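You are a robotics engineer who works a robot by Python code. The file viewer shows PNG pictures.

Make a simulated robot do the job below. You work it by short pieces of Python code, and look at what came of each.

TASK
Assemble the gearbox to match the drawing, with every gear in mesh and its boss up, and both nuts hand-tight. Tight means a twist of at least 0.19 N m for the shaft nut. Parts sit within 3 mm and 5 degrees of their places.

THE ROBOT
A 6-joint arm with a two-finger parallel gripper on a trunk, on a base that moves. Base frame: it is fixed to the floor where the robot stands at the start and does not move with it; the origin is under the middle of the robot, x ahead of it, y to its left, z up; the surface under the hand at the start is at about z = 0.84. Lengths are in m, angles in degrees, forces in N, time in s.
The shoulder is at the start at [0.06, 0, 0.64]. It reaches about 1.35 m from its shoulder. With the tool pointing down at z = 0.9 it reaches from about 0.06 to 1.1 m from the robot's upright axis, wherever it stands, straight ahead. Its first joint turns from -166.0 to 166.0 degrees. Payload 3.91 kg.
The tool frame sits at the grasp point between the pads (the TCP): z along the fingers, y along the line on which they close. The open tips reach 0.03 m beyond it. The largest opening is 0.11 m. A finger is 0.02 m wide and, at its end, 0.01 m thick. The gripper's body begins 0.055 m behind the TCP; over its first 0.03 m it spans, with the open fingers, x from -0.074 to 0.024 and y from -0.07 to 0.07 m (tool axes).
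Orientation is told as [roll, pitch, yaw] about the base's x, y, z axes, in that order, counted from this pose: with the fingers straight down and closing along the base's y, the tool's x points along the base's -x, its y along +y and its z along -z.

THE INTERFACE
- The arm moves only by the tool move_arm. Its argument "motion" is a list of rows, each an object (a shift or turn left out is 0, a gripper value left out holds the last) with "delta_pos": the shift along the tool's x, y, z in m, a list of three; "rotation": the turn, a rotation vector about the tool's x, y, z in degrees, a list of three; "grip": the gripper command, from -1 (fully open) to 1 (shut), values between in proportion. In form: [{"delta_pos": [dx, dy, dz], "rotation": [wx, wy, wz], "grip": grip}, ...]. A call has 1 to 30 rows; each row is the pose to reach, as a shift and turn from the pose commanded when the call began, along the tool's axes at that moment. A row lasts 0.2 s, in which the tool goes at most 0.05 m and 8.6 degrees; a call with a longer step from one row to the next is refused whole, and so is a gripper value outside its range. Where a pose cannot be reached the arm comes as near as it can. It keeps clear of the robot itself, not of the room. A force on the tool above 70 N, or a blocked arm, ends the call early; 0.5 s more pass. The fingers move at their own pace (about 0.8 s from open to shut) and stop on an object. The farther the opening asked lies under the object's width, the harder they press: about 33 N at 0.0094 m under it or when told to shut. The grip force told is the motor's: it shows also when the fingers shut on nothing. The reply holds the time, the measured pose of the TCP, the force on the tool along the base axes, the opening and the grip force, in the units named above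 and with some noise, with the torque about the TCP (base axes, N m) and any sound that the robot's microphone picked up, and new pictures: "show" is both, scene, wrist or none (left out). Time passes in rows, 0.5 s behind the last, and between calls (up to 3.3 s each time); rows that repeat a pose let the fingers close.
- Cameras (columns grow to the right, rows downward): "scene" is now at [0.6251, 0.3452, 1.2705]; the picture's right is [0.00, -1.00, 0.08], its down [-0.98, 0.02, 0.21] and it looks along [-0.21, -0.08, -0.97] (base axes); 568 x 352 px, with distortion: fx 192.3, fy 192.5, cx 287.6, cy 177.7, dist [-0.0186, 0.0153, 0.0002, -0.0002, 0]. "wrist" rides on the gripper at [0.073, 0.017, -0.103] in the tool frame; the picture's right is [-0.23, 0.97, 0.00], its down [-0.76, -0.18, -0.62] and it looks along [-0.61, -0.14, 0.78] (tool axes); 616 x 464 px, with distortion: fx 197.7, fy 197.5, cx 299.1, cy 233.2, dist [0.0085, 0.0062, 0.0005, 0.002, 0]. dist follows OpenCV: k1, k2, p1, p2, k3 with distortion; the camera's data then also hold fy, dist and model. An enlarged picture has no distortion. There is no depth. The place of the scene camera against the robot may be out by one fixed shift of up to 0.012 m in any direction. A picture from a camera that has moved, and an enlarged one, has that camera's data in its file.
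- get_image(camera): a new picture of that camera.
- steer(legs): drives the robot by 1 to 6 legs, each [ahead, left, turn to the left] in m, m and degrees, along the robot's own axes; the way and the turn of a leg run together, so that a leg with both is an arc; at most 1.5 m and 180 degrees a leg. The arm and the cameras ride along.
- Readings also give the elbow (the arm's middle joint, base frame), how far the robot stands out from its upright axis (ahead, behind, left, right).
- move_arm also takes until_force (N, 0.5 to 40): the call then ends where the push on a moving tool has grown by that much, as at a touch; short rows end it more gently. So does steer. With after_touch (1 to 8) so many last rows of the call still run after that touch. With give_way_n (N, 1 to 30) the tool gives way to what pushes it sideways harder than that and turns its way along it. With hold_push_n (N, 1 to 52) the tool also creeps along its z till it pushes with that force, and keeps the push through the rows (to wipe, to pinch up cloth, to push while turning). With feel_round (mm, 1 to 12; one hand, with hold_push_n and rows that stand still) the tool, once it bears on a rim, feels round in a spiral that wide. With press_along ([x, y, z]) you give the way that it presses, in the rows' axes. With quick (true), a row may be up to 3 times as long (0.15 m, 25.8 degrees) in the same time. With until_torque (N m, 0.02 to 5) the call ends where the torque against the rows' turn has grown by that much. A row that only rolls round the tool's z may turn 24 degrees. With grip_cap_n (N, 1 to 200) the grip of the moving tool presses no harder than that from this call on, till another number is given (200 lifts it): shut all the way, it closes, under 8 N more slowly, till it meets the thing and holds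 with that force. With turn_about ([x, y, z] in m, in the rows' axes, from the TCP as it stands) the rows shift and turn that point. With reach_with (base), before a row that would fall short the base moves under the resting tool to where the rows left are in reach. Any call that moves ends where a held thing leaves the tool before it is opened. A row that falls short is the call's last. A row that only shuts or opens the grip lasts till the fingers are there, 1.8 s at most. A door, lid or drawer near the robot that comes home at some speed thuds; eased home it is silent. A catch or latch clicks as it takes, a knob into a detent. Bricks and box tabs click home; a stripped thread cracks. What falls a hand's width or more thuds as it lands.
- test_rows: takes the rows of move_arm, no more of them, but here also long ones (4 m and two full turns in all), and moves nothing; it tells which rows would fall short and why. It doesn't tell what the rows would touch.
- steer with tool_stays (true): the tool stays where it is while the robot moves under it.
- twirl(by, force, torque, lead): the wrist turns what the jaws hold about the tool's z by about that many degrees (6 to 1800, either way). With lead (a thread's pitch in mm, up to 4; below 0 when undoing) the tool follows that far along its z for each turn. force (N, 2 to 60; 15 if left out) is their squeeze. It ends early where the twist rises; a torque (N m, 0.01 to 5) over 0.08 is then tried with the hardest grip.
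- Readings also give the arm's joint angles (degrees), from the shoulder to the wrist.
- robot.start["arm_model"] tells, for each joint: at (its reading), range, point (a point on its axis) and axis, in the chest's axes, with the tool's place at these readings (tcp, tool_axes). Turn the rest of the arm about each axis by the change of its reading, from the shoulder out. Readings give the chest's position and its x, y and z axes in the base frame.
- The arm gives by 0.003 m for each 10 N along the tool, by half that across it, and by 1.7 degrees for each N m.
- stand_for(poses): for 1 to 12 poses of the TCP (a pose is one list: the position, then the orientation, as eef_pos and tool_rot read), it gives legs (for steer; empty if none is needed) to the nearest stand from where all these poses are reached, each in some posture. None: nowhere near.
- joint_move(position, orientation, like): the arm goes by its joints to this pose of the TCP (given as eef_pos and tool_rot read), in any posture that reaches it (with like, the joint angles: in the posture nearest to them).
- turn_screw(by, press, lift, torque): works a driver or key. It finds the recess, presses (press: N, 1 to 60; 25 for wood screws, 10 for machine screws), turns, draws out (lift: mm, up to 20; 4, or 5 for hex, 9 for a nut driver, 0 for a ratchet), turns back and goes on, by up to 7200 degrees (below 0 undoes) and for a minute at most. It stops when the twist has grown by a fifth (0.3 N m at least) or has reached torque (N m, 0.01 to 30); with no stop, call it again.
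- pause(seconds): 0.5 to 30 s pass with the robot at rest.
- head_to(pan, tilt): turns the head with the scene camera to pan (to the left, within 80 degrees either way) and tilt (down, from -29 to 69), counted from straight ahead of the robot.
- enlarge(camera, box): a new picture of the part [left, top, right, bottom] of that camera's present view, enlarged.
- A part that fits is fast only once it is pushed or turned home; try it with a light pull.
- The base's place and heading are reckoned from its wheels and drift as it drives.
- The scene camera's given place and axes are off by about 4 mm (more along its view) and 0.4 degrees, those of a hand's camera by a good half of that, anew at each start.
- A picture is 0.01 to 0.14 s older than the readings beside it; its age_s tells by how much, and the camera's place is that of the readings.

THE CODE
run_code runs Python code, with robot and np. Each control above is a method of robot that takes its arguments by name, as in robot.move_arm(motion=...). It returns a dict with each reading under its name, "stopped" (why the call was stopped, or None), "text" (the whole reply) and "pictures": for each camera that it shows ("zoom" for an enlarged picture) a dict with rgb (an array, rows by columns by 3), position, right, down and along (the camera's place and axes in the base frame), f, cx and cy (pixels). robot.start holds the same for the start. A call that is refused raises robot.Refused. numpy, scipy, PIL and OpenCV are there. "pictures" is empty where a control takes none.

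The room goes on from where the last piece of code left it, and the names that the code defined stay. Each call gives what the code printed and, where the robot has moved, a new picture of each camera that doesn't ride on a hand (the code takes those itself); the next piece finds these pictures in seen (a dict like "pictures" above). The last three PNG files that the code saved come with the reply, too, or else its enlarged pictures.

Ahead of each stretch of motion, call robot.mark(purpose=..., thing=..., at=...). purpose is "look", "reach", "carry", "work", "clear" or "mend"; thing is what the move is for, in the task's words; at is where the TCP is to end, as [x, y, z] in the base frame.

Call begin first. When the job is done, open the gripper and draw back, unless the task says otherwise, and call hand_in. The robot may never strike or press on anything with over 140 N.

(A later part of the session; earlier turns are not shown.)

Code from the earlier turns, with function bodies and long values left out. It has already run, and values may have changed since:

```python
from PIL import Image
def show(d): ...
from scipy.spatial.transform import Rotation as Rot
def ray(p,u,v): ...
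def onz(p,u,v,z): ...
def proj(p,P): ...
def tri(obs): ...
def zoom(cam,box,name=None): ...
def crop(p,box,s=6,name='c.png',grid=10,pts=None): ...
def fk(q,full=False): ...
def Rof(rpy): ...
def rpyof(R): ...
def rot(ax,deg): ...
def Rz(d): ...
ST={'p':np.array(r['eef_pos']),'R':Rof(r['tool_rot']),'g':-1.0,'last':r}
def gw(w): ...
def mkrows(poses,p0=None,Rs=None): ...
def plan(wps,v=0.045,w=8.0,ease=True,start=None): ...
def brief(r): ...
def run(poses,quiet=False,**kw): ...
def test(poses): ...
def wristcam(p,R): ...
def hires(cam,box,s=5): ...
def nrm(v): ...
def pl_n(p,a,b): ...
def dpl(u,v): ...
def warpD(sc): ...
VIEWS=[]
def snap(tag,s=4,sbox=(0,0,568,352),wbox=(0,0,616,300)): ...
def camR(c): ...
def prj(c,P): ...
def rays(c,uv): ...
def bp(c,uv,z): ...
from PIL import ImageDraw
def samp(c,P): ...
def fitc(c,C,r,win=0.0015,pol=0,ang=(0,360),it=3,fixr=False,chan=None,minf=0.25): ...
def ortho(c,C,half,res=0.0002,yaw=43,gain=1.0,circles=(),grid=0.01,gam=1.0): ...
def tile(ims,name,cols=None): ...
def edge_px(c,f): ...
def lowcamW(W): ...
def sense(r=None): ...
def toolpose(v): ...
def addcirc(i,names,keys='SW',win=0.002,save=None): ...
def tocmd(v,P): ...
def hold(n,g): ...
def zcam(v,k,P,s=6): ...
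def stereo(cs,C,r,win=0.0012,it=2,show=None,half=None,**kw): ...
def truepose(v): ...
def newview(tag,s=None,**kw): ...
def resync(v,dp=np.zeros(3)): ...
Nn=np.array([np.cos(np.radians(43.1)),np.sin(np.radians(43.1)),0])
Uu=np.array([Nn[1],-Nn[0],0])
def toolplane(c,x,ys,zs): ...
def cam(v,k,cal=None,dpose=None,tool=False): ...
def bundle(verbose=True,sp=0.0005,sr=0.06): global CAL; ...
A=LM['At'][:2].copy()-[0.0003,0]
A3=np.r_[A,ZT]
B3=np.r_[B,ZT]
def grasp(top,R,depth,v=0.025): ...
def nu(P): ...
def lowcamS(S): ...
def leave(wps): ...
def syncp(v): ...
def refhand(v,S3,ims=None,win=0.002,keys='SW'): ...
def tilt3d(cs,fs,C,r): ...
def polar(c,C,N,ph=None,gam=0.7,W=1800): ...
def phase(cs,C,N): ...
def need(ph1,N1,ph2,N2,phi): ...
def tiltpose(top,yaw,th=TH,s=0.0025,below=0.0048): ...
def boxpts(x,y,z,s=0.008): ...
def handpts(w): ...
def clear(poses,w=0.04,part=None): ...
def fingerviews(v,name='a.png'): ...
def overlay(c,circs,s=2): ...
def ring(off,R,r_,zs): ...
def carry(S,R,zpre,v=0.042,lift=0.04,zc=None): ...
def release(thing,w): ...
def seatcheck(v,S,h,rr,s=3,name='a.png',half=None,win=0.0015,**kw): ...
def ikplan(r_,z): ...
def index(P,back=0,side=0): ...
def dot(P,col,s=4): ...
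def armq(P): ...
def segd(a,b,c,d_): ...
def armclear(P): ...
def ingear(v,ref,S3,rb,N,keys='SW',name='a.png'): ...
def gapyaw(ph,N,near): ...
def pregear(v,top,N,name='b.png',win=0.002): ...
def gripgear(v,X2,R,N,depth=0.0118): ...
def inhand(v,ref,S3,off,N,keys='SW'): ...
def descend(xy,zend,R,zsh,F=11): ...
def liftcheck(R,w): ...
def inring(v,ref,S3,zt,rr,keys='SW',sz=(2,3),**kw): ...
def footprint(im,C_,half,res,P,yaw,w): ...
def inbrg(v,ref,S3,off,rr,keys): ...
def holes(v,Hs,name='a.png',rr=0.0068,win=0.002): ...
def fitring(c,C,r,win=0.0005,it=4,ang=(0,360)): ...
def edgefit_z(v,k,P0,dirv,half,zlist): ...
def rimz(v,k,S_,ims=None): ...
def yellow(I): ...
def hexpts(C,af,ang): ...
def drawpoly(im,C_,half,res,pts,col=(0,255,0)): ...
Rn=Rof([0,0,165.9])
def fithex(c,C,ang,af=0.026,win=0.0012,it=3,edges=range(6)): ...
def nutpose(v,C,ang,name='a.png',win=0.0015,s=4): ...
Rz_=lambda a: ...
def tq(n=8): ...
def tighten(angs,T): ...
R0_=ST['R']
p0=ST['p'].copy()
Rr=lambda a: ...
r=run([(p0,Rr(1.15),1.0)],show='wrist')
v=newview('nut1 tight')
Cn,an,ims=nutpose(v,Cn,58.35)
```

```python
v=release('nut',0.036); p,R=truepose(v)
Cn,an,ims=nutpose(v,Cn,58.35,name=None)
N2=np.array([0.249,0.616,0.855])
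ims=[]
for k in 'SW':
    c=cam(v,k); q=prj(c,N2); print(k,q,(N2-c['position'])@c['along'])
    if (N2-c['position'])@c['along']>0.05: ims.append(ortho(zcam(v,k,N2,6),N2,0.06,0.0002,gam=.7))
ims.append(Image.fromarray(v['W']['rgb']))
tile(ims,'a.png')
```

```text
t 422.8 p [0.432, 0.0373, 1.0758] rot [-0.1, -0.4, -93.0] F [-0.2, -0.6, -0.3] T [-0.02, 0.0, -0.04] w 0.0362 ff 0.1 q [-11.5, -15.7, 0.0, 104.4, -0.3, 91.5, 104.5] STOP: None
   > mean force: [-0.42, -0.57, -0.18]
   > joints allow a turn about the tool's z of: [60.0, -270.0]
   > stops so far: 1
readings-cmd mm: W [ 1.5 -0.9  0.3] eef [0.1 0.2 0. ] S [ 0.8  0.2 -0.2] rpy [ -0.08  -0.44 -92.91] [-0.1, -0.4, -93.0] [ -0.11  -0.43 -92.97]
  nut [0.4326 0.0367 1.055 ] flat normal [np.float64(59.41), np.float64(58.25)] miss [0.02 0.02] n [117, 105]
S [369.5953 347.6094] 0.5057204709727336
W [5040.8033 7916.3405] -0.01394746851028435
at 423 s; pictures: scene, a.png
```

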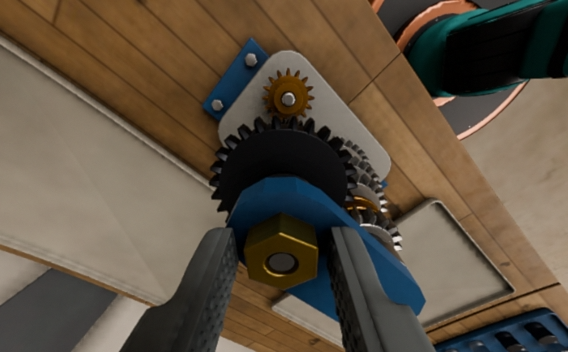

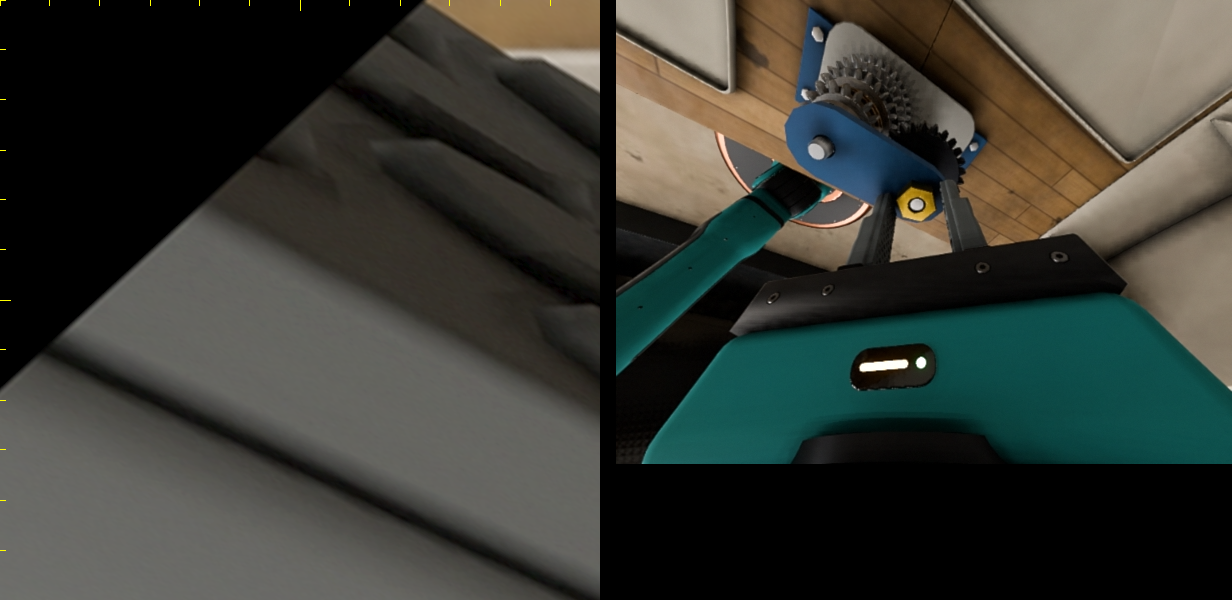

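```python
ims=[]
for i in (3,4,5):
    for k in 'SW':
        c=cam(VIEWS[i],k); q=prj(c,N2); H_,W_=c['rgb'].shape[:2]
        if (N2-c['position'])@c['along']>0.05 and 0<q[0]<W_ and 0<q[1]<H_:
            print(i,k,q,c['position']); ims.append(ortho(c,N2,0.05,0.0002,gam=.7))
tile(ims,'a.png',3)
```

```text
3 W [1206.7038  389.9   ] [0.251  0.445  1.0421]
4 S [480.6392 639.4416] [0.1842 0.1894 0.9353]
5 S [1021.1661  753.2114] [0.2706 0.4279 0.9538]
at 423 s; pictures: a.png
```

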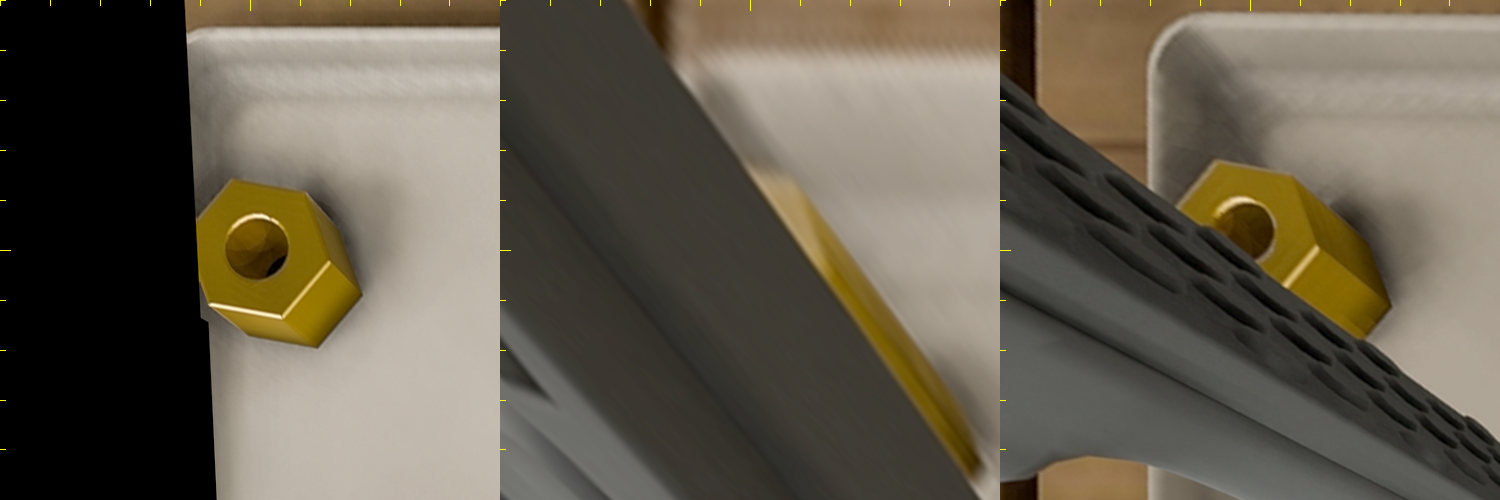

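```python
a=Image.fromarray(VIEWS[5]['S']['rgb']).resize((1136,704)); b=Image.fromarray(VIEWS[4]['S']['rgb']).resize((1136,704))
tile([a,b],'a.png',1)
syncp(v); p0=ST['p'].copy(); Rc_=Rof([0,0,-93.0]); ST['R']=Rof(ST['last']['tool_rot'])
Rn2=Rof([0,0,-56.5]); N2=np.array([0.2495,0.6150,0.855])
pl=plan([(np.r_[p0[:2],1.098],Rc_,None),(np.r_[p0[:2]+[0,0.004],1.115],Rc_,None),(np.array([0.375,0.22,1.11]),Rof([0,0,-80]),gw(0.036)),(np.array([0.262,0.575,0.985]),Rof([0,0,-59]),gw(0.035)),(np.r_[N2[:2],0.935],Rn2,gw(0.035)),(np.r_[N2[:2],0.903],Rn2,gw(0.035))])
print(len(pl),[x[0].round(4).tolist() for x in pl[:4]]); clear(pl,0.036); test(pl)
```

```text
18 [[0.4327, 0.0369, 1.0993], [0.4272, 0.0662, 1.1147], [0.414, 0.1068, 1.1138], [0.4, 0.1471, 1.1127]]
{'fing': (0.0175, 'B', 0, 0.873), 'body': (0.1003, 'B', 0, 0.958), 'cam': (0.1339, 'B', 0, 0.988), 'head': (0.0775, 'A', 4, 0.9229)}
18 every row is in reach
at 423 s; pictures: scene, a.png
```

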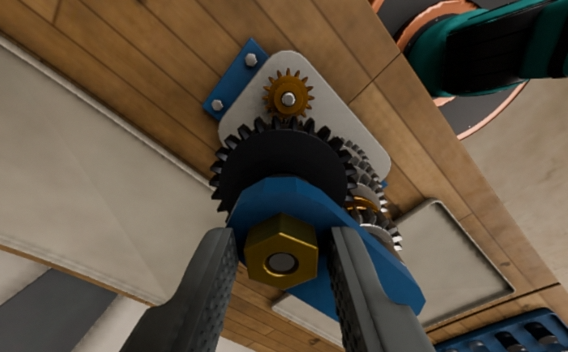

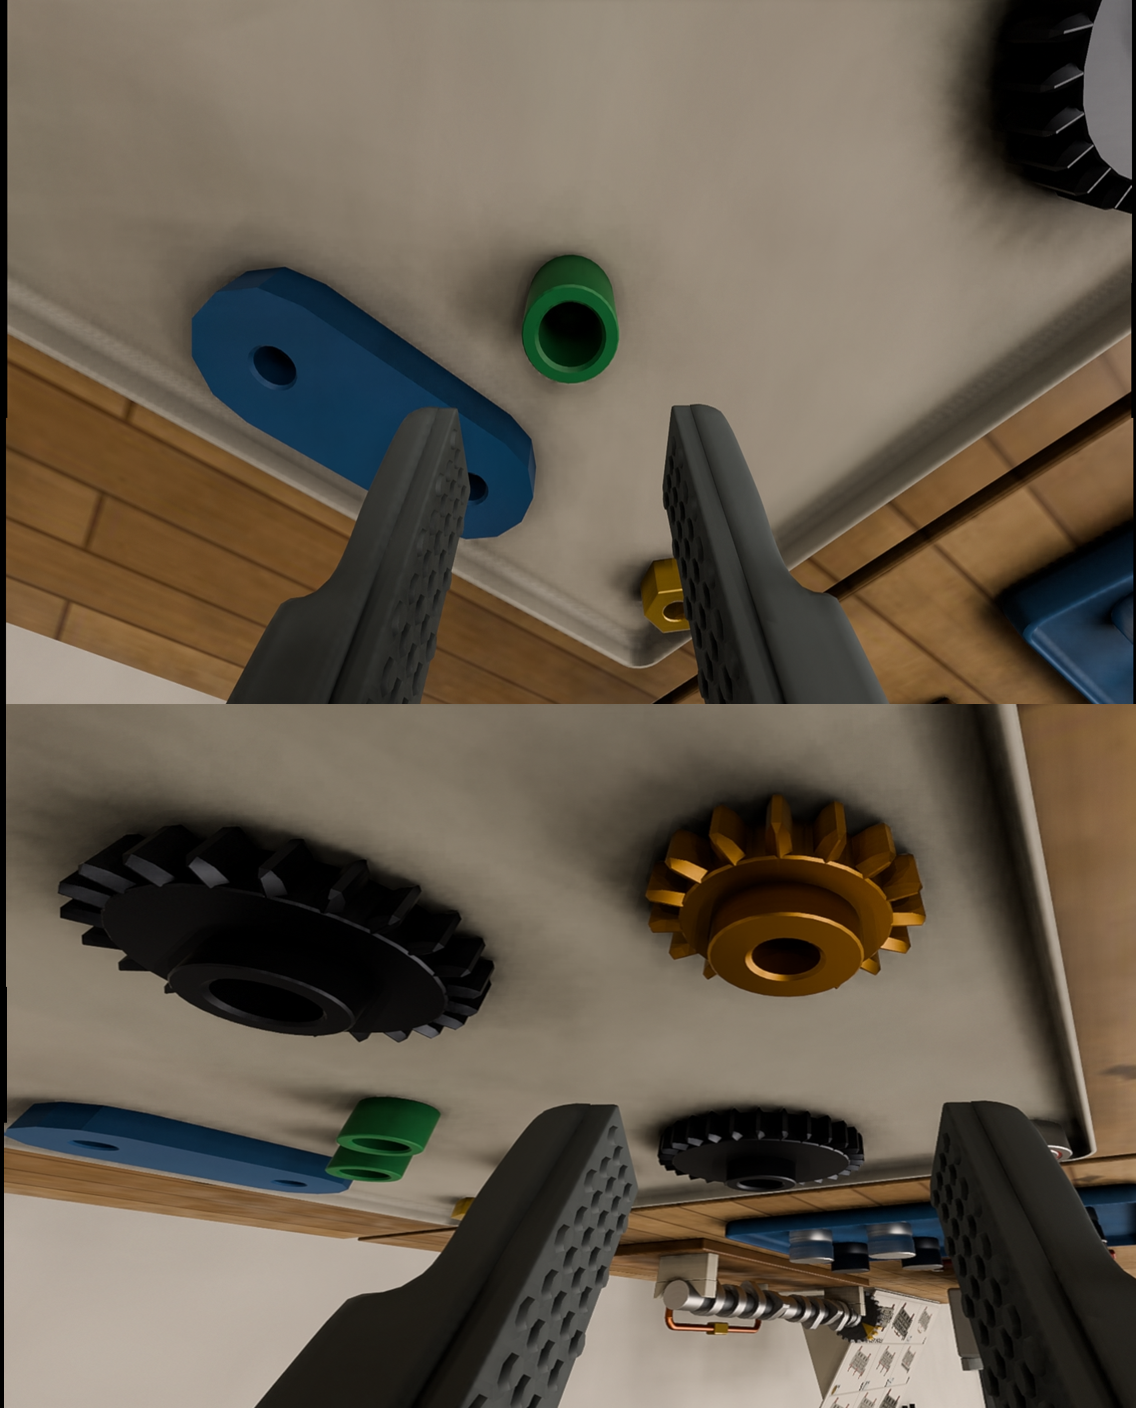

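```python
c=cam(VIEWS[4],'S'); s_=c['rgb'].shape[1]/1136
for nm,uv,z in (('board corner',(706,1238-704),0.84),('board l',(617,1247-704),0.84),('block base',(718,1255-704),0.855),('block base l',(655,1257-704),0.855),('blue tray',(727,1222-704),0.84)):
    P=bp(c,np.array(uv)*s_,z); P=np.ravel(P); print(nm,P.round(3),'rel nut u,n',((P-N2)@Uu).round(3),((P-N2)@Nn).round(3))
P0=np.ravel(bp(c,np.array((690,1256-704))*s_,0.855)); d=np.ravel(rays(c,np.array((720,1335-704))*s_)); t=np.linalg.norm((P0-c['position'])[:2])/np.linalg.norm(d[:2]); print('top of pipe ~',c['position']+d*t)
```

```text
board corner [0.143 0.446 0.84 ] rel nut u,n 0.051 -0.193
board l [0.181 0.469 0.84 ] rel nut u,n 0.06 -0.15
block base [0.141 0.423 0.855] rel nut u,n 0.067 -0.21
block base l [0.166 0.432 0.855] rel nut u,n 0.076 -0.186
blue tray [0.138 0.425 0.84 ] rel nut u,n 0.063 -0.211
top of pipe ~ [0.1379 0.4248 0.8844]
at 423 s; pictures: none, as the robot has not moved
```

```python
s_=np.array([c['rgb'].shape[1]/1136,c['rgb'].shape[0]/704]); print(s_)
for nm,uv,z in (('nut',(465,1205-704),0.85),('board corner',(706,1238-704),0.84),('board l',(617,1247-704),0.84),('block base',(718,1255-704),0.855),('block base l',(655,1257-704),0.855),('blue tray',(727,1222-704),0.84)):
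    P=bp(c,np.array(uv)*s_,z); P=np.ravel(P); print(nm,P.round(3),'rel nut u,n',((P-N2)@Uu).round(3),((P-N2)@Nn).round(3))
P0=np.ravel(bp(c,np.array((690,1256-704))*s_,0.855)); d=np.ravel(rays(c,np.array((720,1335-704))*s_)); t=np.linalg.norm((P0-c['position'])[:2])/np.linalg.norm(d[:2]); print('top of pipe ~',c['position']+d*t)
c3=cam(VIEWS[3],'W'); ortho(c3,np.r_[N2[:2],0.84]-Uu*0.05,0.25,0.0006,gam=.7,grid=0.05).save('a.png')
```

```text
[1.0035 1.2443]
nut [0.257 0.599 0.85 ] rel nut u,n 0.016 -0.005
board corner [0.085 0.748 0.84 ] rel nut u,n -0.21 -0.029
board l [0.154 0.824 0.84 ] rel nut u,n -0.218 0.074
block base [0.072 0.753 0.855] rel nut u,n -0.222 -0.035
block base l [0.122 0.78  0.855] rel nut u,n -0.207 0.02
blue tray [0.085 0.665 0.84 ] rel nut u,n -0.149 -0.086
top of pipe ~ [0.0632 0.7603 0.924 ]
at 423 s; pictures: a.png
```

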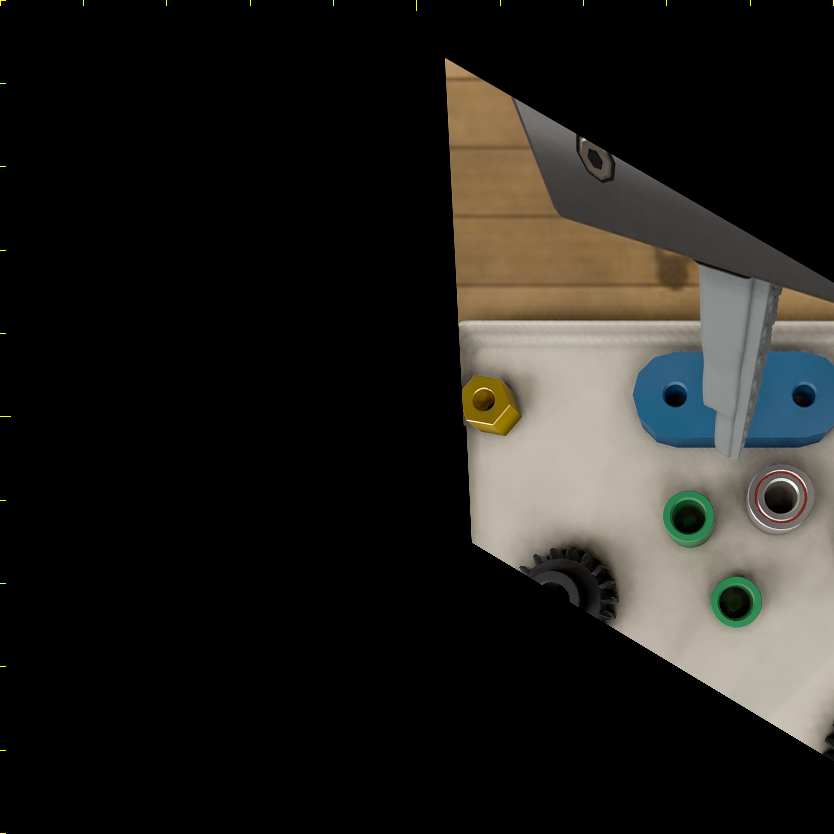

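```python
robot.mark(purpose='reach',thing='nut',at=[0.2495,0.615,0.877])
r=run(pl,show='wrist')
v=newview('pre nut2'); p,R=truepose(v); print(p,rpyof(R))
ims=[]
for k in 'SW':
    c=zcam(v,k,N2,3); im=ortho(c,N2,0.04,0.00016,gam=.7); footprint(im,N2,0.04,0.00016,np.r_[p[:2],0.855],rpyof(R)[2],0.035); ims.append(im)
tile(ims,'a.png')
```

```text
t 427.0 p [0.2493, 0.6174, 0.9033] rot [0.2, -0.2, -56.3] F [-0.4, -1.1, -0.1] T [0.01, 0.0, 0.0] w 0.0362 ff 0.1 q [-70.4, 11.2, 0.0, 94.2, -0.3, 74.3, 126.8] STOP: None
   > joints allow a turn about the tool's z of: [40.0, -300.0]
   > stops so far: 1
readings-cmd mm: W [-1.7 -0.3 -1. ] eef [-0.2  2.4  0.3] S [-1.   0.4  0. ] rpy [  0.24  -0.2  -56.18] [0.2, -0.2, -56.3] [  0.23  -0.26 -56.26]
[0.2485 0.6159 0.9028] [  0.2238  -0.2188 -56.2472]
at 427 s; pictures: scene, a.png
```

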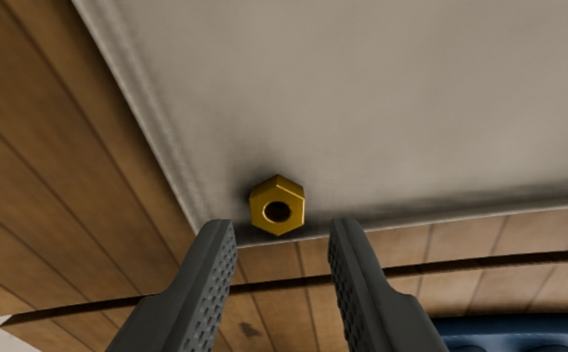

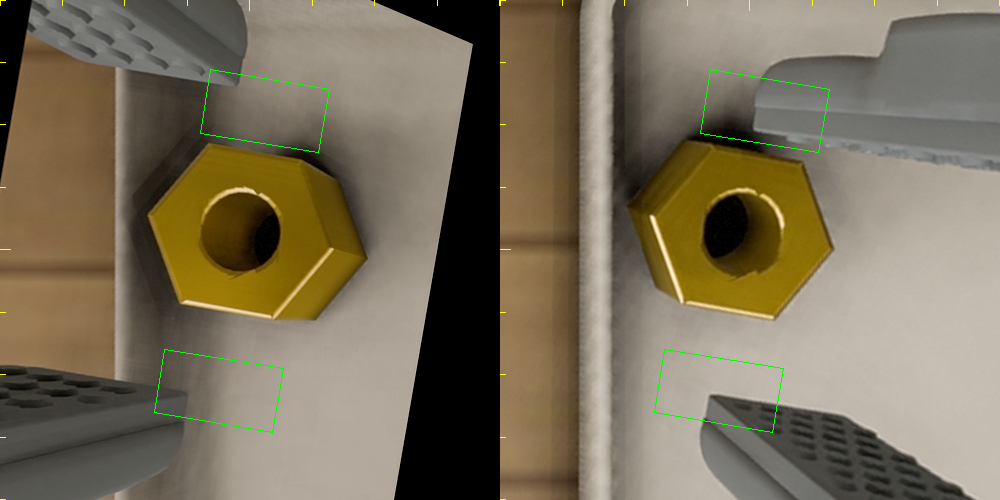

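```python
Cn,an,_=nutpose(v,N2+Uu*-0.0014+Nn*0.003,33,name=None)
syncp(v); ST['R']=Rn2
Rn2=Rof([0,0,an-90-0.2])
g=np.r_[Cn[:2],0.8772]
pl=[(np.r_[g[:2],0.893],Rn2,gw(0.032)),(np.r_[g[:2],0.883],Rn2,gw(0.032)),(g,Rn2,gw(0.032))]
r=run(pl,until_force=6,show='wrist')
v=newview('at nut2'); p,R=truepose(v); print(p,rpyof(R))
Cn,an,_=nutpose(v,Cn,an); print('in tool mm',(R.T@(Cn-p)*1000).round(2))
```

```text
nut [0.2506 0.6179 0.8553] flat normal [np.float64(33.1), np.float64(32.59)] miss [0.01 0.01] n [117, 110]
t 428.6 p [0.2512, 0.6177, 0.8775] rot [0.1, -0.1, -57.2] F [-0.1, 0.1, -0.6] T [-0.01, -0.02, 0.01] w 0.032 ff 0.1 q [-70.2, 12.1, 0.0, 95.8, -0.3, 72.0, 127.5] STOP: None
   > joints allow a turn about the tool's z of: [40.0, -300.0]
   > stops so far: 1
readings-cmd mm: W [ 0.5 -0.3 -0.6] eef [ 0.6 -0.2  0.3] S [0.4 0.  0.1] rpy [ -0.06  -0.35 -57.01] [0.1, -0.1, -57.2] [  0.11  -0.27 -57.1 ]
[0.2511 0.6178 0.8771] [  0.0497  -0.2401 -57.103 ]
  nut [0.2507 0.6171 0.8552] flat normal [np.float64(32.55), np.float64(32.62)] miss [0.01 0.01] n [139, 122]
in tool mm [-0.25 -0.72 21.88]
at 429 s; pictures: scene, a.png
```

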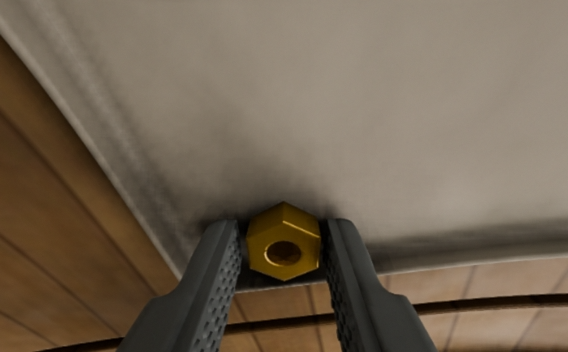

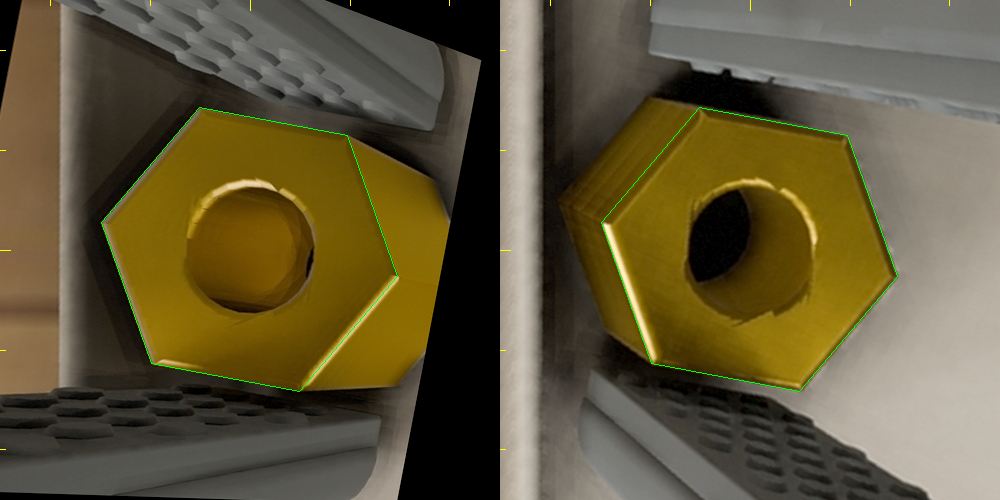

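```python
r=run(hold(1,1.0))
assert 0.024<r['width']<0.027
robot.mark(purpose='carry',thing='nut',at=[float(A[0]),float(A[1]),1.083])
RnA=Rof([0,0,62.0]); p0=ST['p'].copy()
pl=plan([(p0+[0,0,0.03],Rn2,None),(np.array([0.264,0.565,1.02]),Rof([0,0,-33]),None),(np.array([0.352,0.215,1.122]),Rof([0,0,36]),None),(np.r_[A,1.117],RnA,None),(np.r_[A,1.096],RnA,None)],v=0.042)
print(len(pl)); clear(pl,0.026,part=ring([0,0,0.034],Rn,0.015,[0])); test(pl)
r=run(pl,show='wrist')
v=newview('nut2 pre'); p,R=truepose(v); print(p,rpyof(R))
Cn,an,ims=nutpose(v,p+R@np.array([-0.0003,0,0.0219]),rpyof(R)[2]+90,name=None); off2=R.T@(Cn-p); print('in tool mm',(off2*1000).round(2))
for k in 'SW':
    c=zcam(v,k,A3,4); ims.append(ortho(c,A3,0.025,0.0001,gam=.7,circles=[(A3,0.00472)]))
for k in 'SW':
    c=zcam(v,k,B3,4); ims.append(ortho(c,B3,0.025,0.0001,gam=.7,circles=[(B3,0.00472)]))
tile(ims,'a.png',2)
```

```text
t 429.1 p [0.2513, 0.6179, 0.8772] rot [0.0, -0.1, -57.2] F [0.3, -0.6, 1.4] T [0.02, 0.01, -0.03] w 0.0253 ff 33.3 q [-70.2, 12.2, 0.0, 95.8, -0.2, 72.0, 127.4] STOP: None
   > mean force: [0.27, -0.41, 0.29]
   > joints allow a turn about the tool's z of: [40.0, -300.0]
   > stops so far: 1
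19
{'fing': (0.012, 'A', 18, 0.8694), 'body': (0.097, 'B', 18, 0.9544), 'cam': (0.13, 'A', 18, 0.9844), 'head': (0.0853, 'A', 18, 0.9193), 'part': (0.0084, 'A', 18, 0.8654)}
19 every row is in reach
t 433.5 p [0.384, 0.0885, 1.0963] rot [0.0, 0.1, 61.9] F [-0.3, 0.0, 0.5] T [0.02, 0.01, -0.03] w 0.0253 ff 32.3 q [-20.1, -18.6, 0.0, 104.4, -0.1, 94.2, -41.8] STOP: None
   > joints allow a turn about the tool's z of: [210.0, -130.0]
   > stops so far: 1
readings-cmd mm: W [ 0.4 -1.9 -0.4] eef [ 0.8 -1.2  0.3] S [ 0.4 -0.9  0.6] rpy [ 0.05  0.09 61.93] [0.0, 0.1, 61.9] [ 0.05  0.04 61.94]
[0.3837 0.0884 1.0962] [ 0.0309  0.0785 61.9241]
  nut [0.3842 0.0887 1.0707] flat normal [np.float64(151.65), np.float64(151.59)] miss [0.4 0.4] n [77, 124]
in tool mm [-0.57 -0.33 25.42]
at 433 s; pictures: scene, a.png
```

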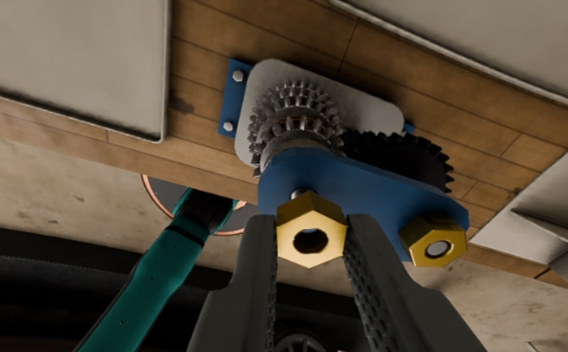

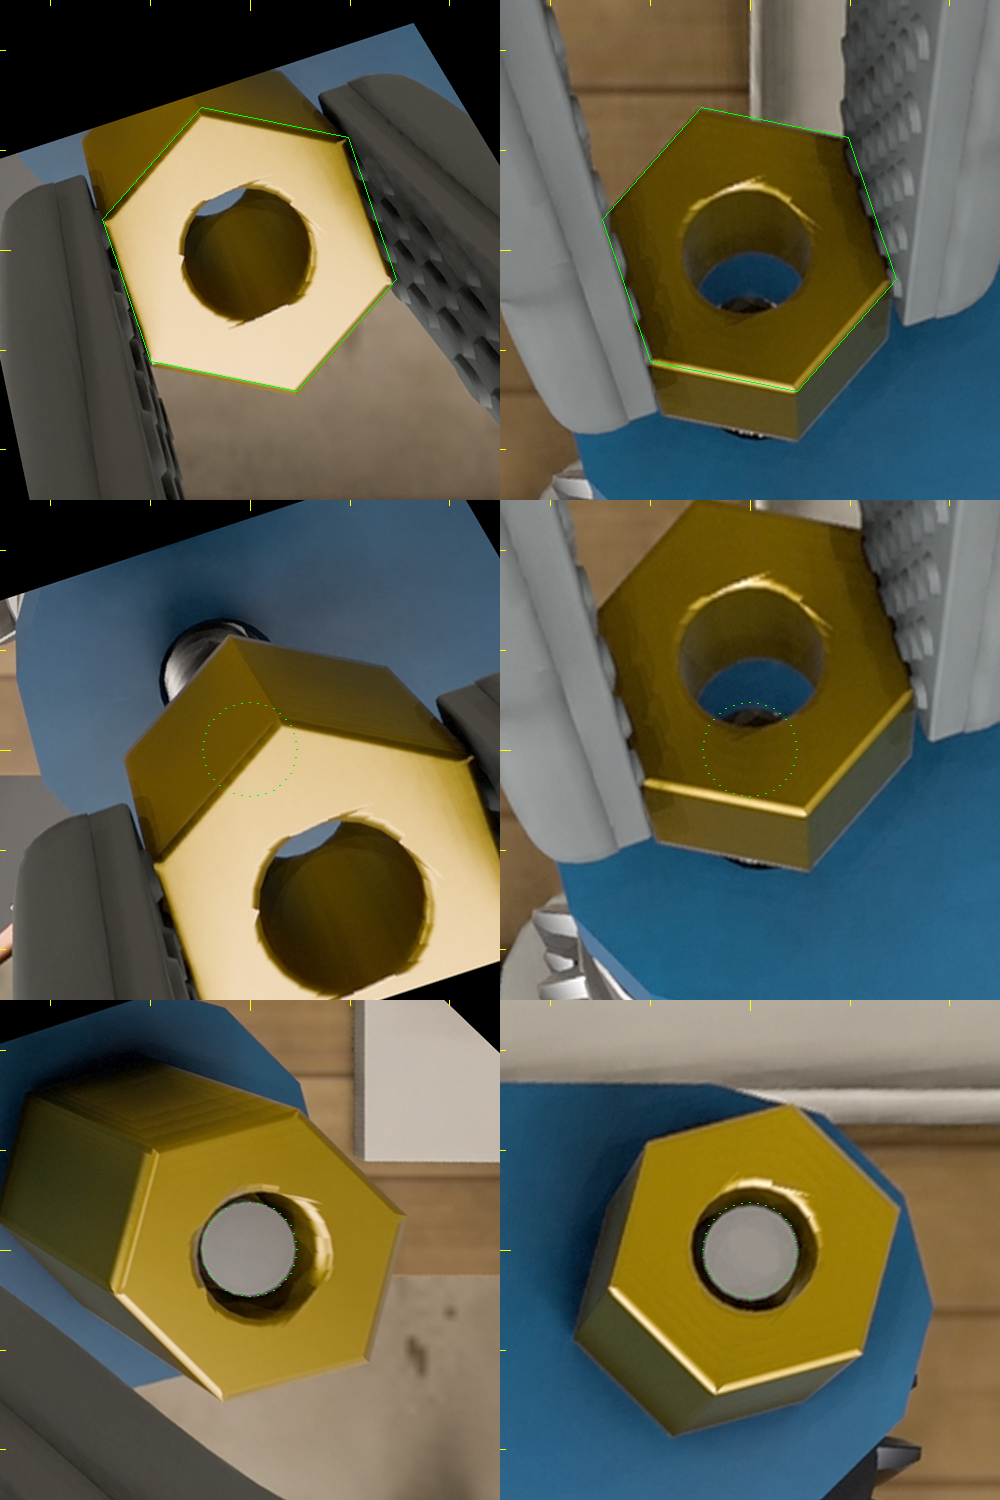

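```python
ims=[]
zz=[zcam(v,k,B3,5) for k in 'SW']; Xt_,f=stereo(zz,B3,0.00472,0.001,it=3,fixr=True); print('B tip err',((Xt_-B3)*1000).round(2))
zz=[zcam(v,k,Cn,4.5) for k in 'SW']
def nutmodel(x):
    C_=x[:3]; Rm=Rot.from_rotvec(np.r_[x[3:5],0]).as_matrix()
    top=(hexpts([0,0,0],0.026,x[5]))@Rm.T+C_; bot=(hexpts([0,0,-0.012],0.026,x[5]))@Rm.T+C_
    return top,bot
x0=np.r_[Cn,0,0,an]
for c in zz:
    im=Image.fromarray((255*(c['rgb']/255.)**.7).astype(np.uint8)).resize((c['rgb'].shape[1]*2,c['rgb'].shape[0]*2),Image.BICUBIC); d=ImageDraw.Draw(im)
    for poly in nutmodel(x0):
        for q in prj(c,poly): q=q*2+.5; d.ellipse([q[0]-2,q[1]-2,q[0]+2,q[1]+2],fill=(255,0,0))
    ims.append(im)
tile(ims,'a.png',1)
```

```text
C [0.4322 0.0368 1.0537] miss mm [0.01 0.01] r [4.72, 4.72] n [240, 240]
B tip err [ 0.06 -0.23 -0.26]
at 433 s; pictures: a.png
```

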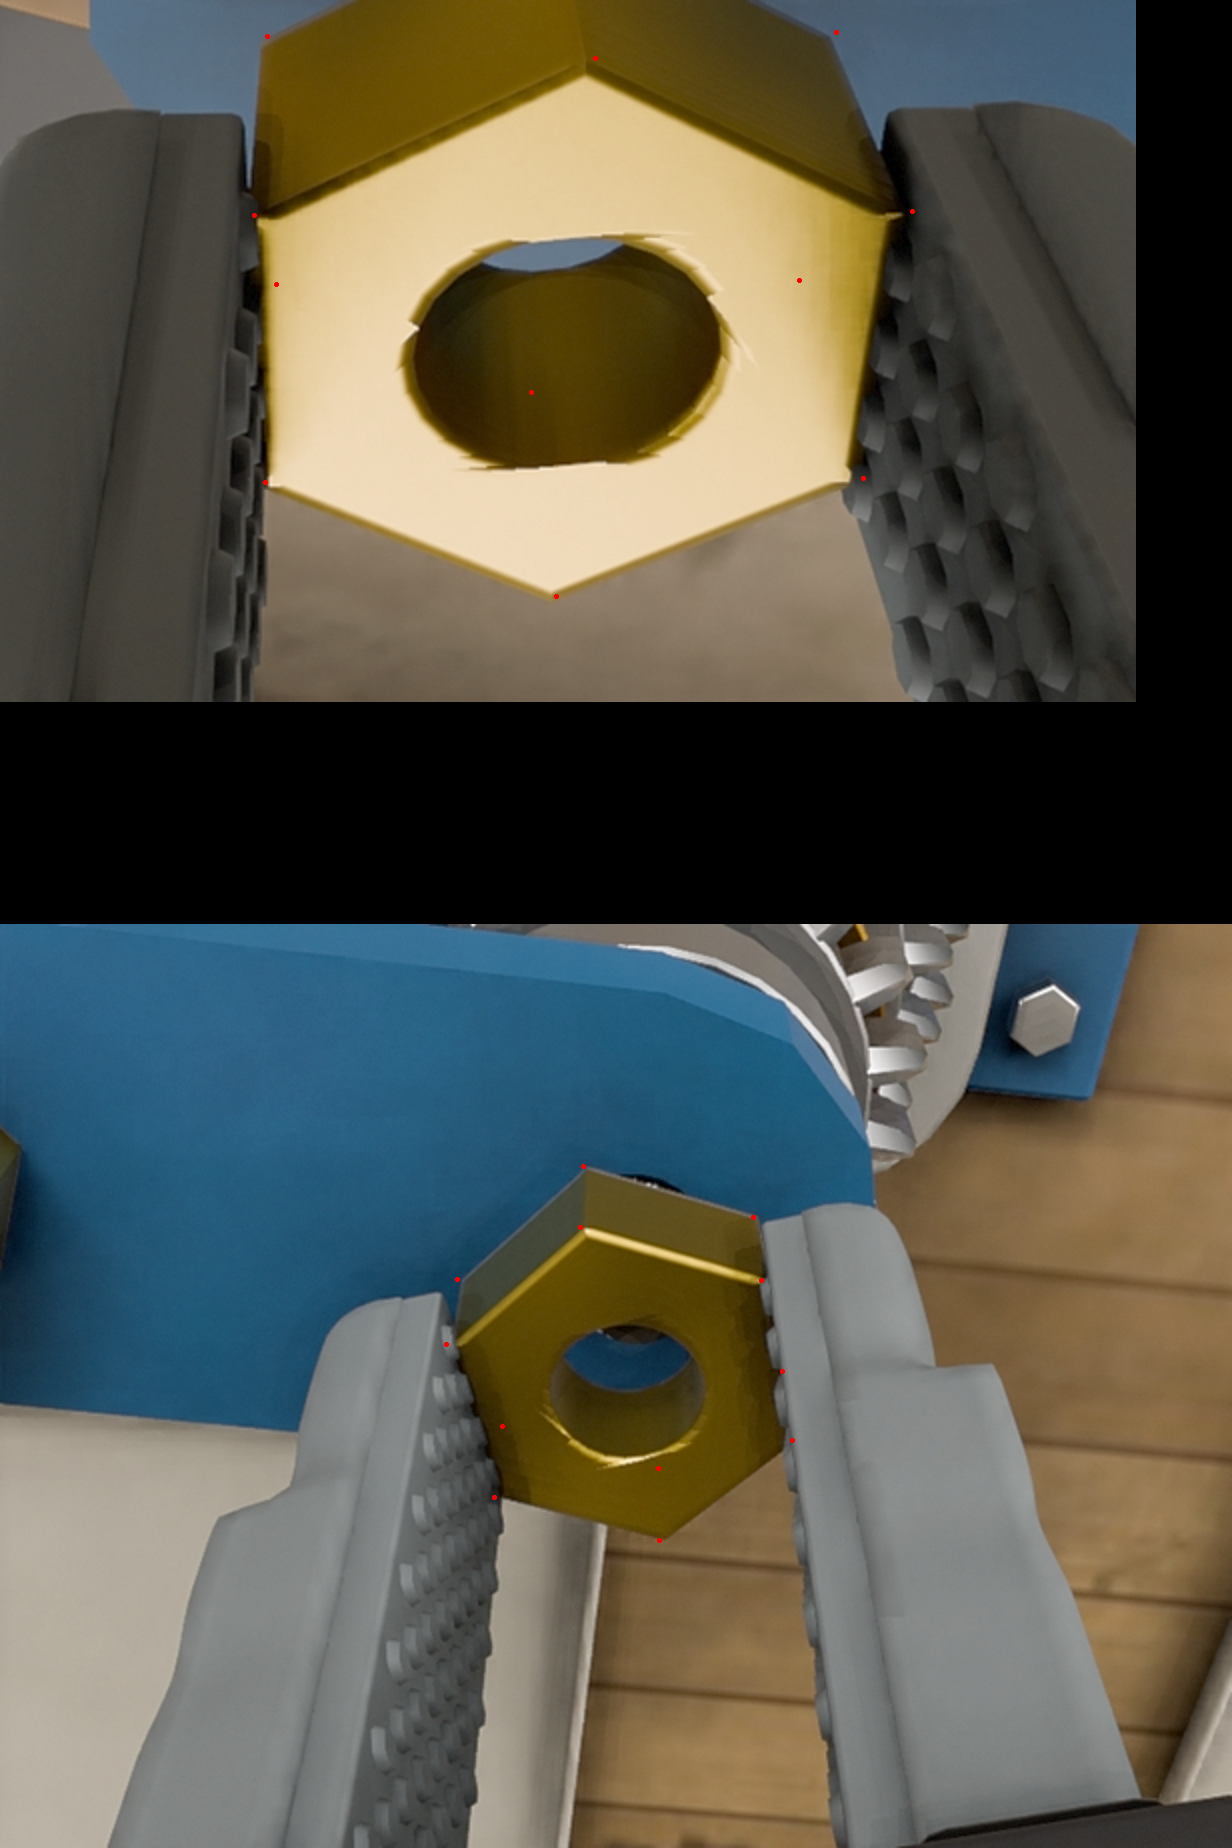

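```python
xy=ST['p'][:2]+np.array([-0.00065,0.0008]); z0=ST['p'][2]
r=run([(np.r_[xy,z0-d],RnA,1.0) for d in (0.003,0.0055,0.008,0.0095,0.011,0.0125)],until_force=4,show='wrist')
v=newview('nut2 on'); p,R=truepose(v); print(p,rpyof(R))
Cn,an,ims=nutpose(v,p+R@off2,an,name=None); print('in tool mm',(R.T@(Cn-p)*1000).round(2))
zz=[zcam(v,k,B3,5) for k in 'SW']; Xt_,f=stereo(zz,B3,0.00472,0.001,it=3,fixr=True); print('B tip err',((Xt_-B3)*1000).round(2))
print('nut rel A',((Cn-(Xt_-B3)-A3)*1000).round(2),'tcp rel A',((p-(Xt_-B3)-A3)*1000).round(2))
tile(ims,'a.png',2)
```

```text
t 435.2 p [0.3837, 0.0888, 1.0862] rot [-0.1, -0.1, 61.9] F [0.6, 1.0, -0.4] T [0.03, -0.05, 0.02] w 0.0253 ff 33.6 q [-20.2, -18.9, 0.0, 105.6, 0.0, 93.2, -41.7] STOP: stopped in row 6: the force on the tool changed by as much as was asked; the commanded pose now lies on the row's line, as far along as the tool got
   > joints allow a turn about the tool's z of: [210.0, -130.0]
   > stops so far: 1
   > stopped in row 6: the force on the tool changed by as much as was asked; the commanded pose now lies on the row's line, as far along as the tool got
readings-cmd mm: W [-0.7 -0.  -0.5] eef [0. 0. 0.] S [-0.9  0.6  0.4] rpy [ 0.02  0.03 61.89] [-0.1, -0.1, 61.9] [ 0.05 -0.05 61.87]
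[0.3832 0.089  1.0861] [-0.013  -0.0399 61.8891]
  nut [0.3836 0.0896 1.0605] flat normal [np.float64(151.34), np.float64(150.81)] miss [0.37 0.37] n [84, 106]
in tool mm [-0.74 -0.14 25.6 ]
  C [0.4325 0.037  1.0539] miss mm [0.01 0.01] r [4.72, 4.72] n [229, 240]
B tip err [ 0.36 -0.07 -0.07]
nut rel A [ 0.11 -0.05  6.61] tcp rel A [-0.38 -0.65 32.21]
at 435 s; pictures: scene, a.png
```

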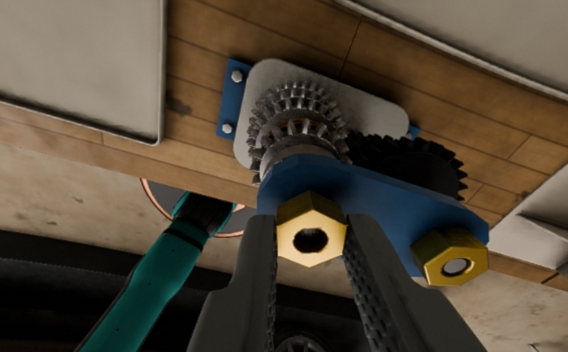

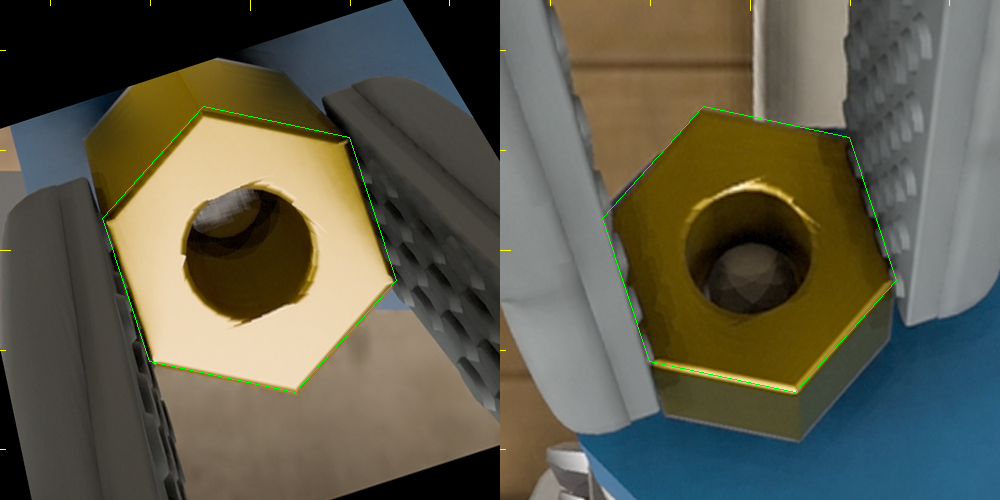

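```python
robot.mark(purpose='work',thing='nut',at=[float(A[0]),float(A[1]),1.077])
ST['R']=RnA; p0=ST['p'].copy(); tp=p0+np.array([0.0003,0.0004,-0.0028])
r=run([(p0,RnA,gw(0.032)),(tp,RnA,gw(0.032))])
r=robot.twirl(by=1440,lead=1.5,torque=0.26)
print(r['text']); ST['last']=r; ST['p']=np.array(r['eef_pos']); ST['R']=Rof(r['tool_rot']); ST['g']=gw(r['width'])
v=newview('nut2 tw1'); p,R=truepose(v); print(p,rpyof(R))
ims=[]
P=np.r_[A,1.056]
for k in 'SW': ims.append(ortho(zcam(v,k,P,3.5),P,0.025,0.0001,gam=.7))
tile(ims,'a.png',2)
```

```text
t 436.2 p [0.3837, 0.0903, 1.0851] rot [0.1, 0.1, 62.4] F [-0.6, 0.9, -0.2] T [-0.03, 0.0, 0.01] w 0.0323 ff 0.0 q [-20.3, -18.8, 0.0, 105.8, 0.0, 93.0, -42.0] STOP: None
   > joints allow a turn about the tool's z of: [210.0, -130.0]
   > stops so far: 1
clock: 495.6
eef_pos: [0.3825, 0.089, 1.0824]
tool_rot: [0.4, -0.5, -127.8]
wrist_force: [-0.3, 0.6, 1.0]
mean force: [-0.32, -0.36, 0.09]
torque: [-0.01, 0.0, -0.04]
width: 0.0409
finger_force: 0.1
joint angles: [-20.6, -18.9, 0.0, 106.2, -0.6, 92.8, 148.2]
elbow: [-0.1275, -0.1006, 1.2162]
robot x, y, heading: [-0.0472, -0.0472, -0.1]
stands out: [0.517, 0.305, 0.305, 0.305]
chest position: [0.0111, -0.047, 0.6395]
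chest axes: [[1.0, -0.0002, -0.0014], [0.0002, 1.0, -0.0002], [0.0014, 0.0002, 1.0]]
head pan, tilt: [0.1, 27.1]
stops so far: 1
fingers rolled: 1090.0
strokes: 7
readings-cmd mm: W [ 0.9  0.2 -0.6] eef [0. 0. 0.] S [ 0.1  0.4 -1.2] rpy [   0.44   -0.54 -127.6 ] [0.4, -0.5, -127.8] [   0.45   -0.56 -127.62]
[0.3828 0.0892 1.0818] [   0.4294   -0.5325 -127.6725]
at 496 s; pictures: scene, a.png
```

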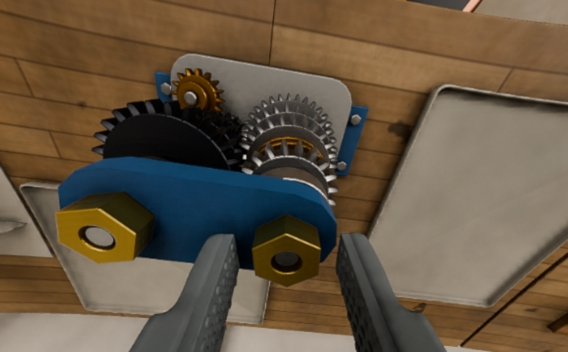

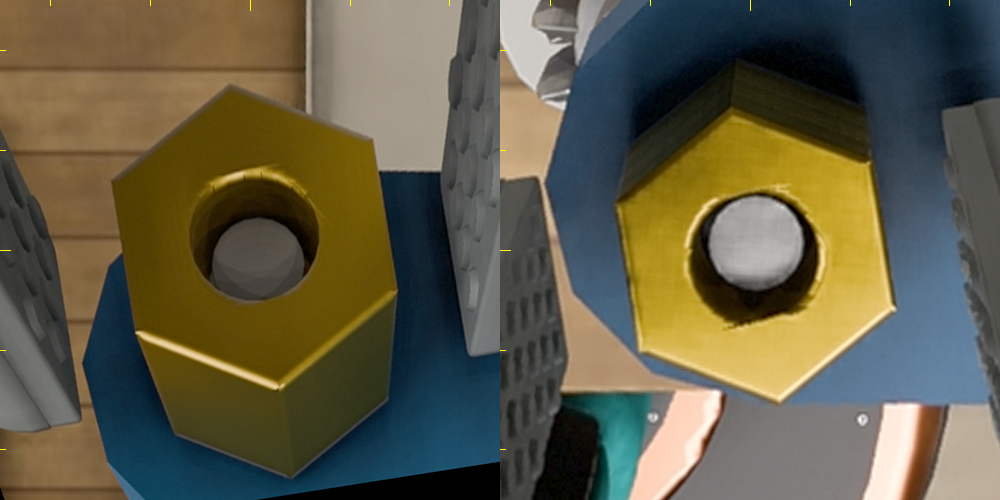

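```python
Cn,an,ims=nutpose(v,np.r_[A+[0.0004,-0.0004],1.057],142.3,name=None); print('in tool mm',(R.T@(Cn-p)*1000).round(2))
zz=[zcam(v,k,B3,5) for k in 'S']; fB=fitc(zz[0],B3,0.00472,0.0015,fixr=True,it=4); print('B tip',((fB['C']-B3)*1000).round(2))
zz=[zcam(v,k,A3,6) for k in 'SW']; Xt_,f=stereo(zz,A3+[0.0003,-0.0004,0],0.00472,0.0008,it=3,show=ims,half=0.025,fixr=True,ang=(-30,120))
print('nut top - tip mm',(Cn[2]-Xt_[2])*1000)
tile(ims,'a.png',2)
```

```text
nut [0.3836 0.0893 1.0568] flat normal [np.float64(141.99), np.float64(142.16)] miss [0.03 0.03] n [110, 117]
in tool mm [ 0.78  0.4  24.96]
B tip [ 1.54 -0.49  0.  ]
  C [0.3836 0.0892 1.0548] miss mm [0.01 0.01] r [4.72, 4.72] n [240, 240]
nut top - tip mm 2.0309182987798824
at 496 s; pictures: a.png
```

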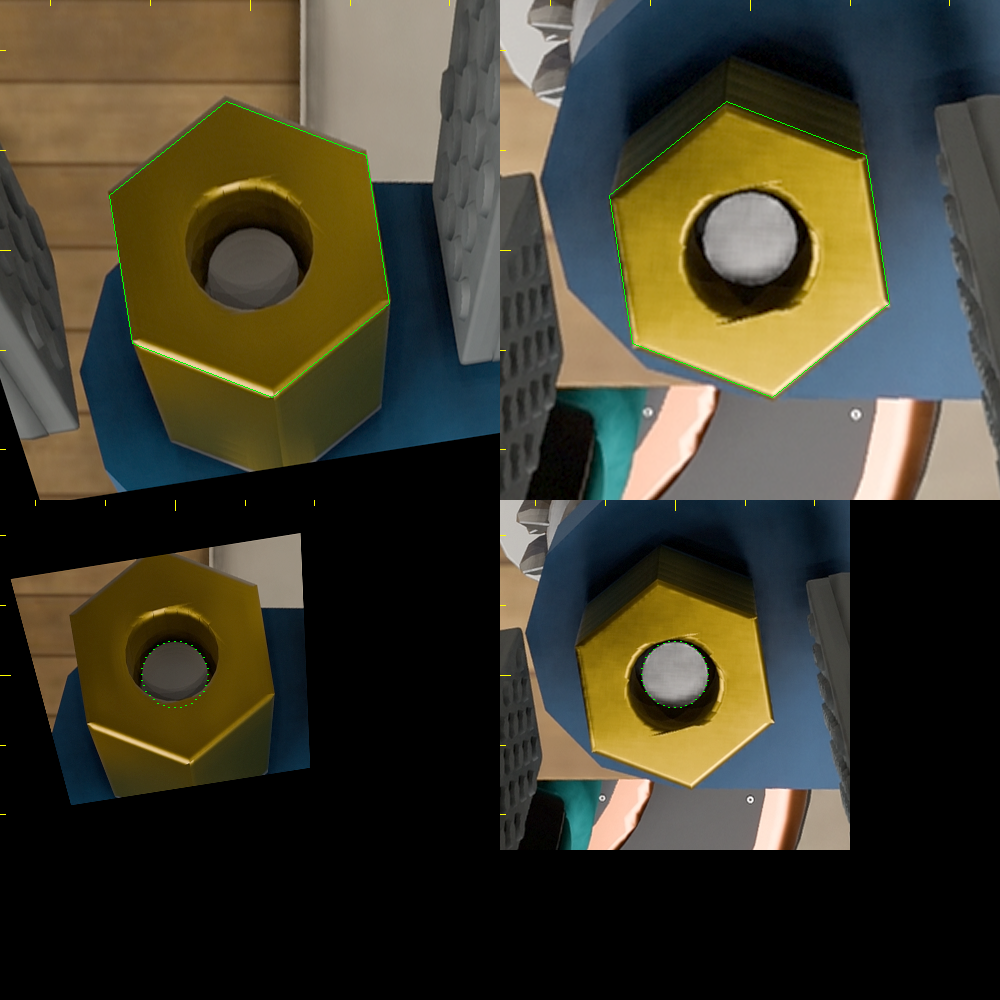

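```python
R0_=ST['R']; p0=ST['p'].copy(); tp=p0+R0_@np.array([0,0,0.003])
Rr=lambda a:R0_@Rot.from_rotvec([0,0,np.radians(a)]).as_matrix()
pl=[(tp,Rr(-7.5),gw(0.038))]+[(tp,Rr(-7.5-172.2*k/8),gw(0.037)) for k in range(1,9)]
r=run(pl)
r=robot.twirl(by=720,lead=1.5,torque=0.26)
print(r['text']); ST['last']=r; ST['p']=np.array(r['eef_pos']); ST['R']=Rof(r['tool_rot']); ST['g']=gw(r['width'])
v=newview('nut2 tw2'); p,R=truepose(v); print(p,rpyof(R))
ims=[]
P=np.r_[A,1.055]
for k in 'SW': ims.append(ortho(zcam(v,k,P,3.5),P,0.025,0.0001,gam=.7))
tile(ims,'a.png',2)
```

```text
t 498.0 p [0.384, 0.0901, 1.0783] rot [-0.6, 0.3, 52.0] F [-0.2, 1.1, -0.9] T [0.0, -0.01, -0.02] w 0.0377 ff 0.0 q [-20.6, -19.0, 0.0, 106.7, -0.7, 92.2, -31.3] STOP: None
   > joints allow a turn about the tool's z of: [200.0, -140.0]
   > stops so far: 1
clock: 538.4
eef_pos: [0.383, 0.0897, 1.0769]
tool_rot: [-0.1, -0.4, 44.8]
wrist_force: [-0.2, 0.1, -0.1]
mean force: [-0.04, -0.17, 0.13]
torque: [0.02, 0.01, -0.04]
width: 0.0404
finger_force: 0.1
joint angles: [-20.3, -19.1, 0.0, 106.8, -0.1, 91.9, -24.4]
elbow: [-0.1311, -0.1004, 1.214]
robot x, y, heading: [-0.0472, -0.0472, -0.1]
stands out: [0.536, 0.305, 0.305, 0.305]
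chest position: [0.0111, -0.047, 0.6395]
chest axes: [[1.0, -0.0002, -0.0014], [0.0002, 1.0, -0.0002], [0.0014, 0.0002, 1.0]]
head pan, tilt: [0.1, 27.1]
stops so far: 1
fingers rolled: 361.0
strokes: 6
stopped: the twist at the wrist rose to the torque asked for
readings-cmd mm: W [-0.8  0.6 -0.3] eef [0. 0. 0.] S [-0.3  0.6  0.4] rpy [-0.23 -0.31 44.87] [-0.1, -0.4, 44.8] [-0.19 -0.36 44.81]
[0.3826 0.0901 1.0769] [-0.1739 -0.3549 44.8244]
at 538 s; pictures: scene, a.png
```

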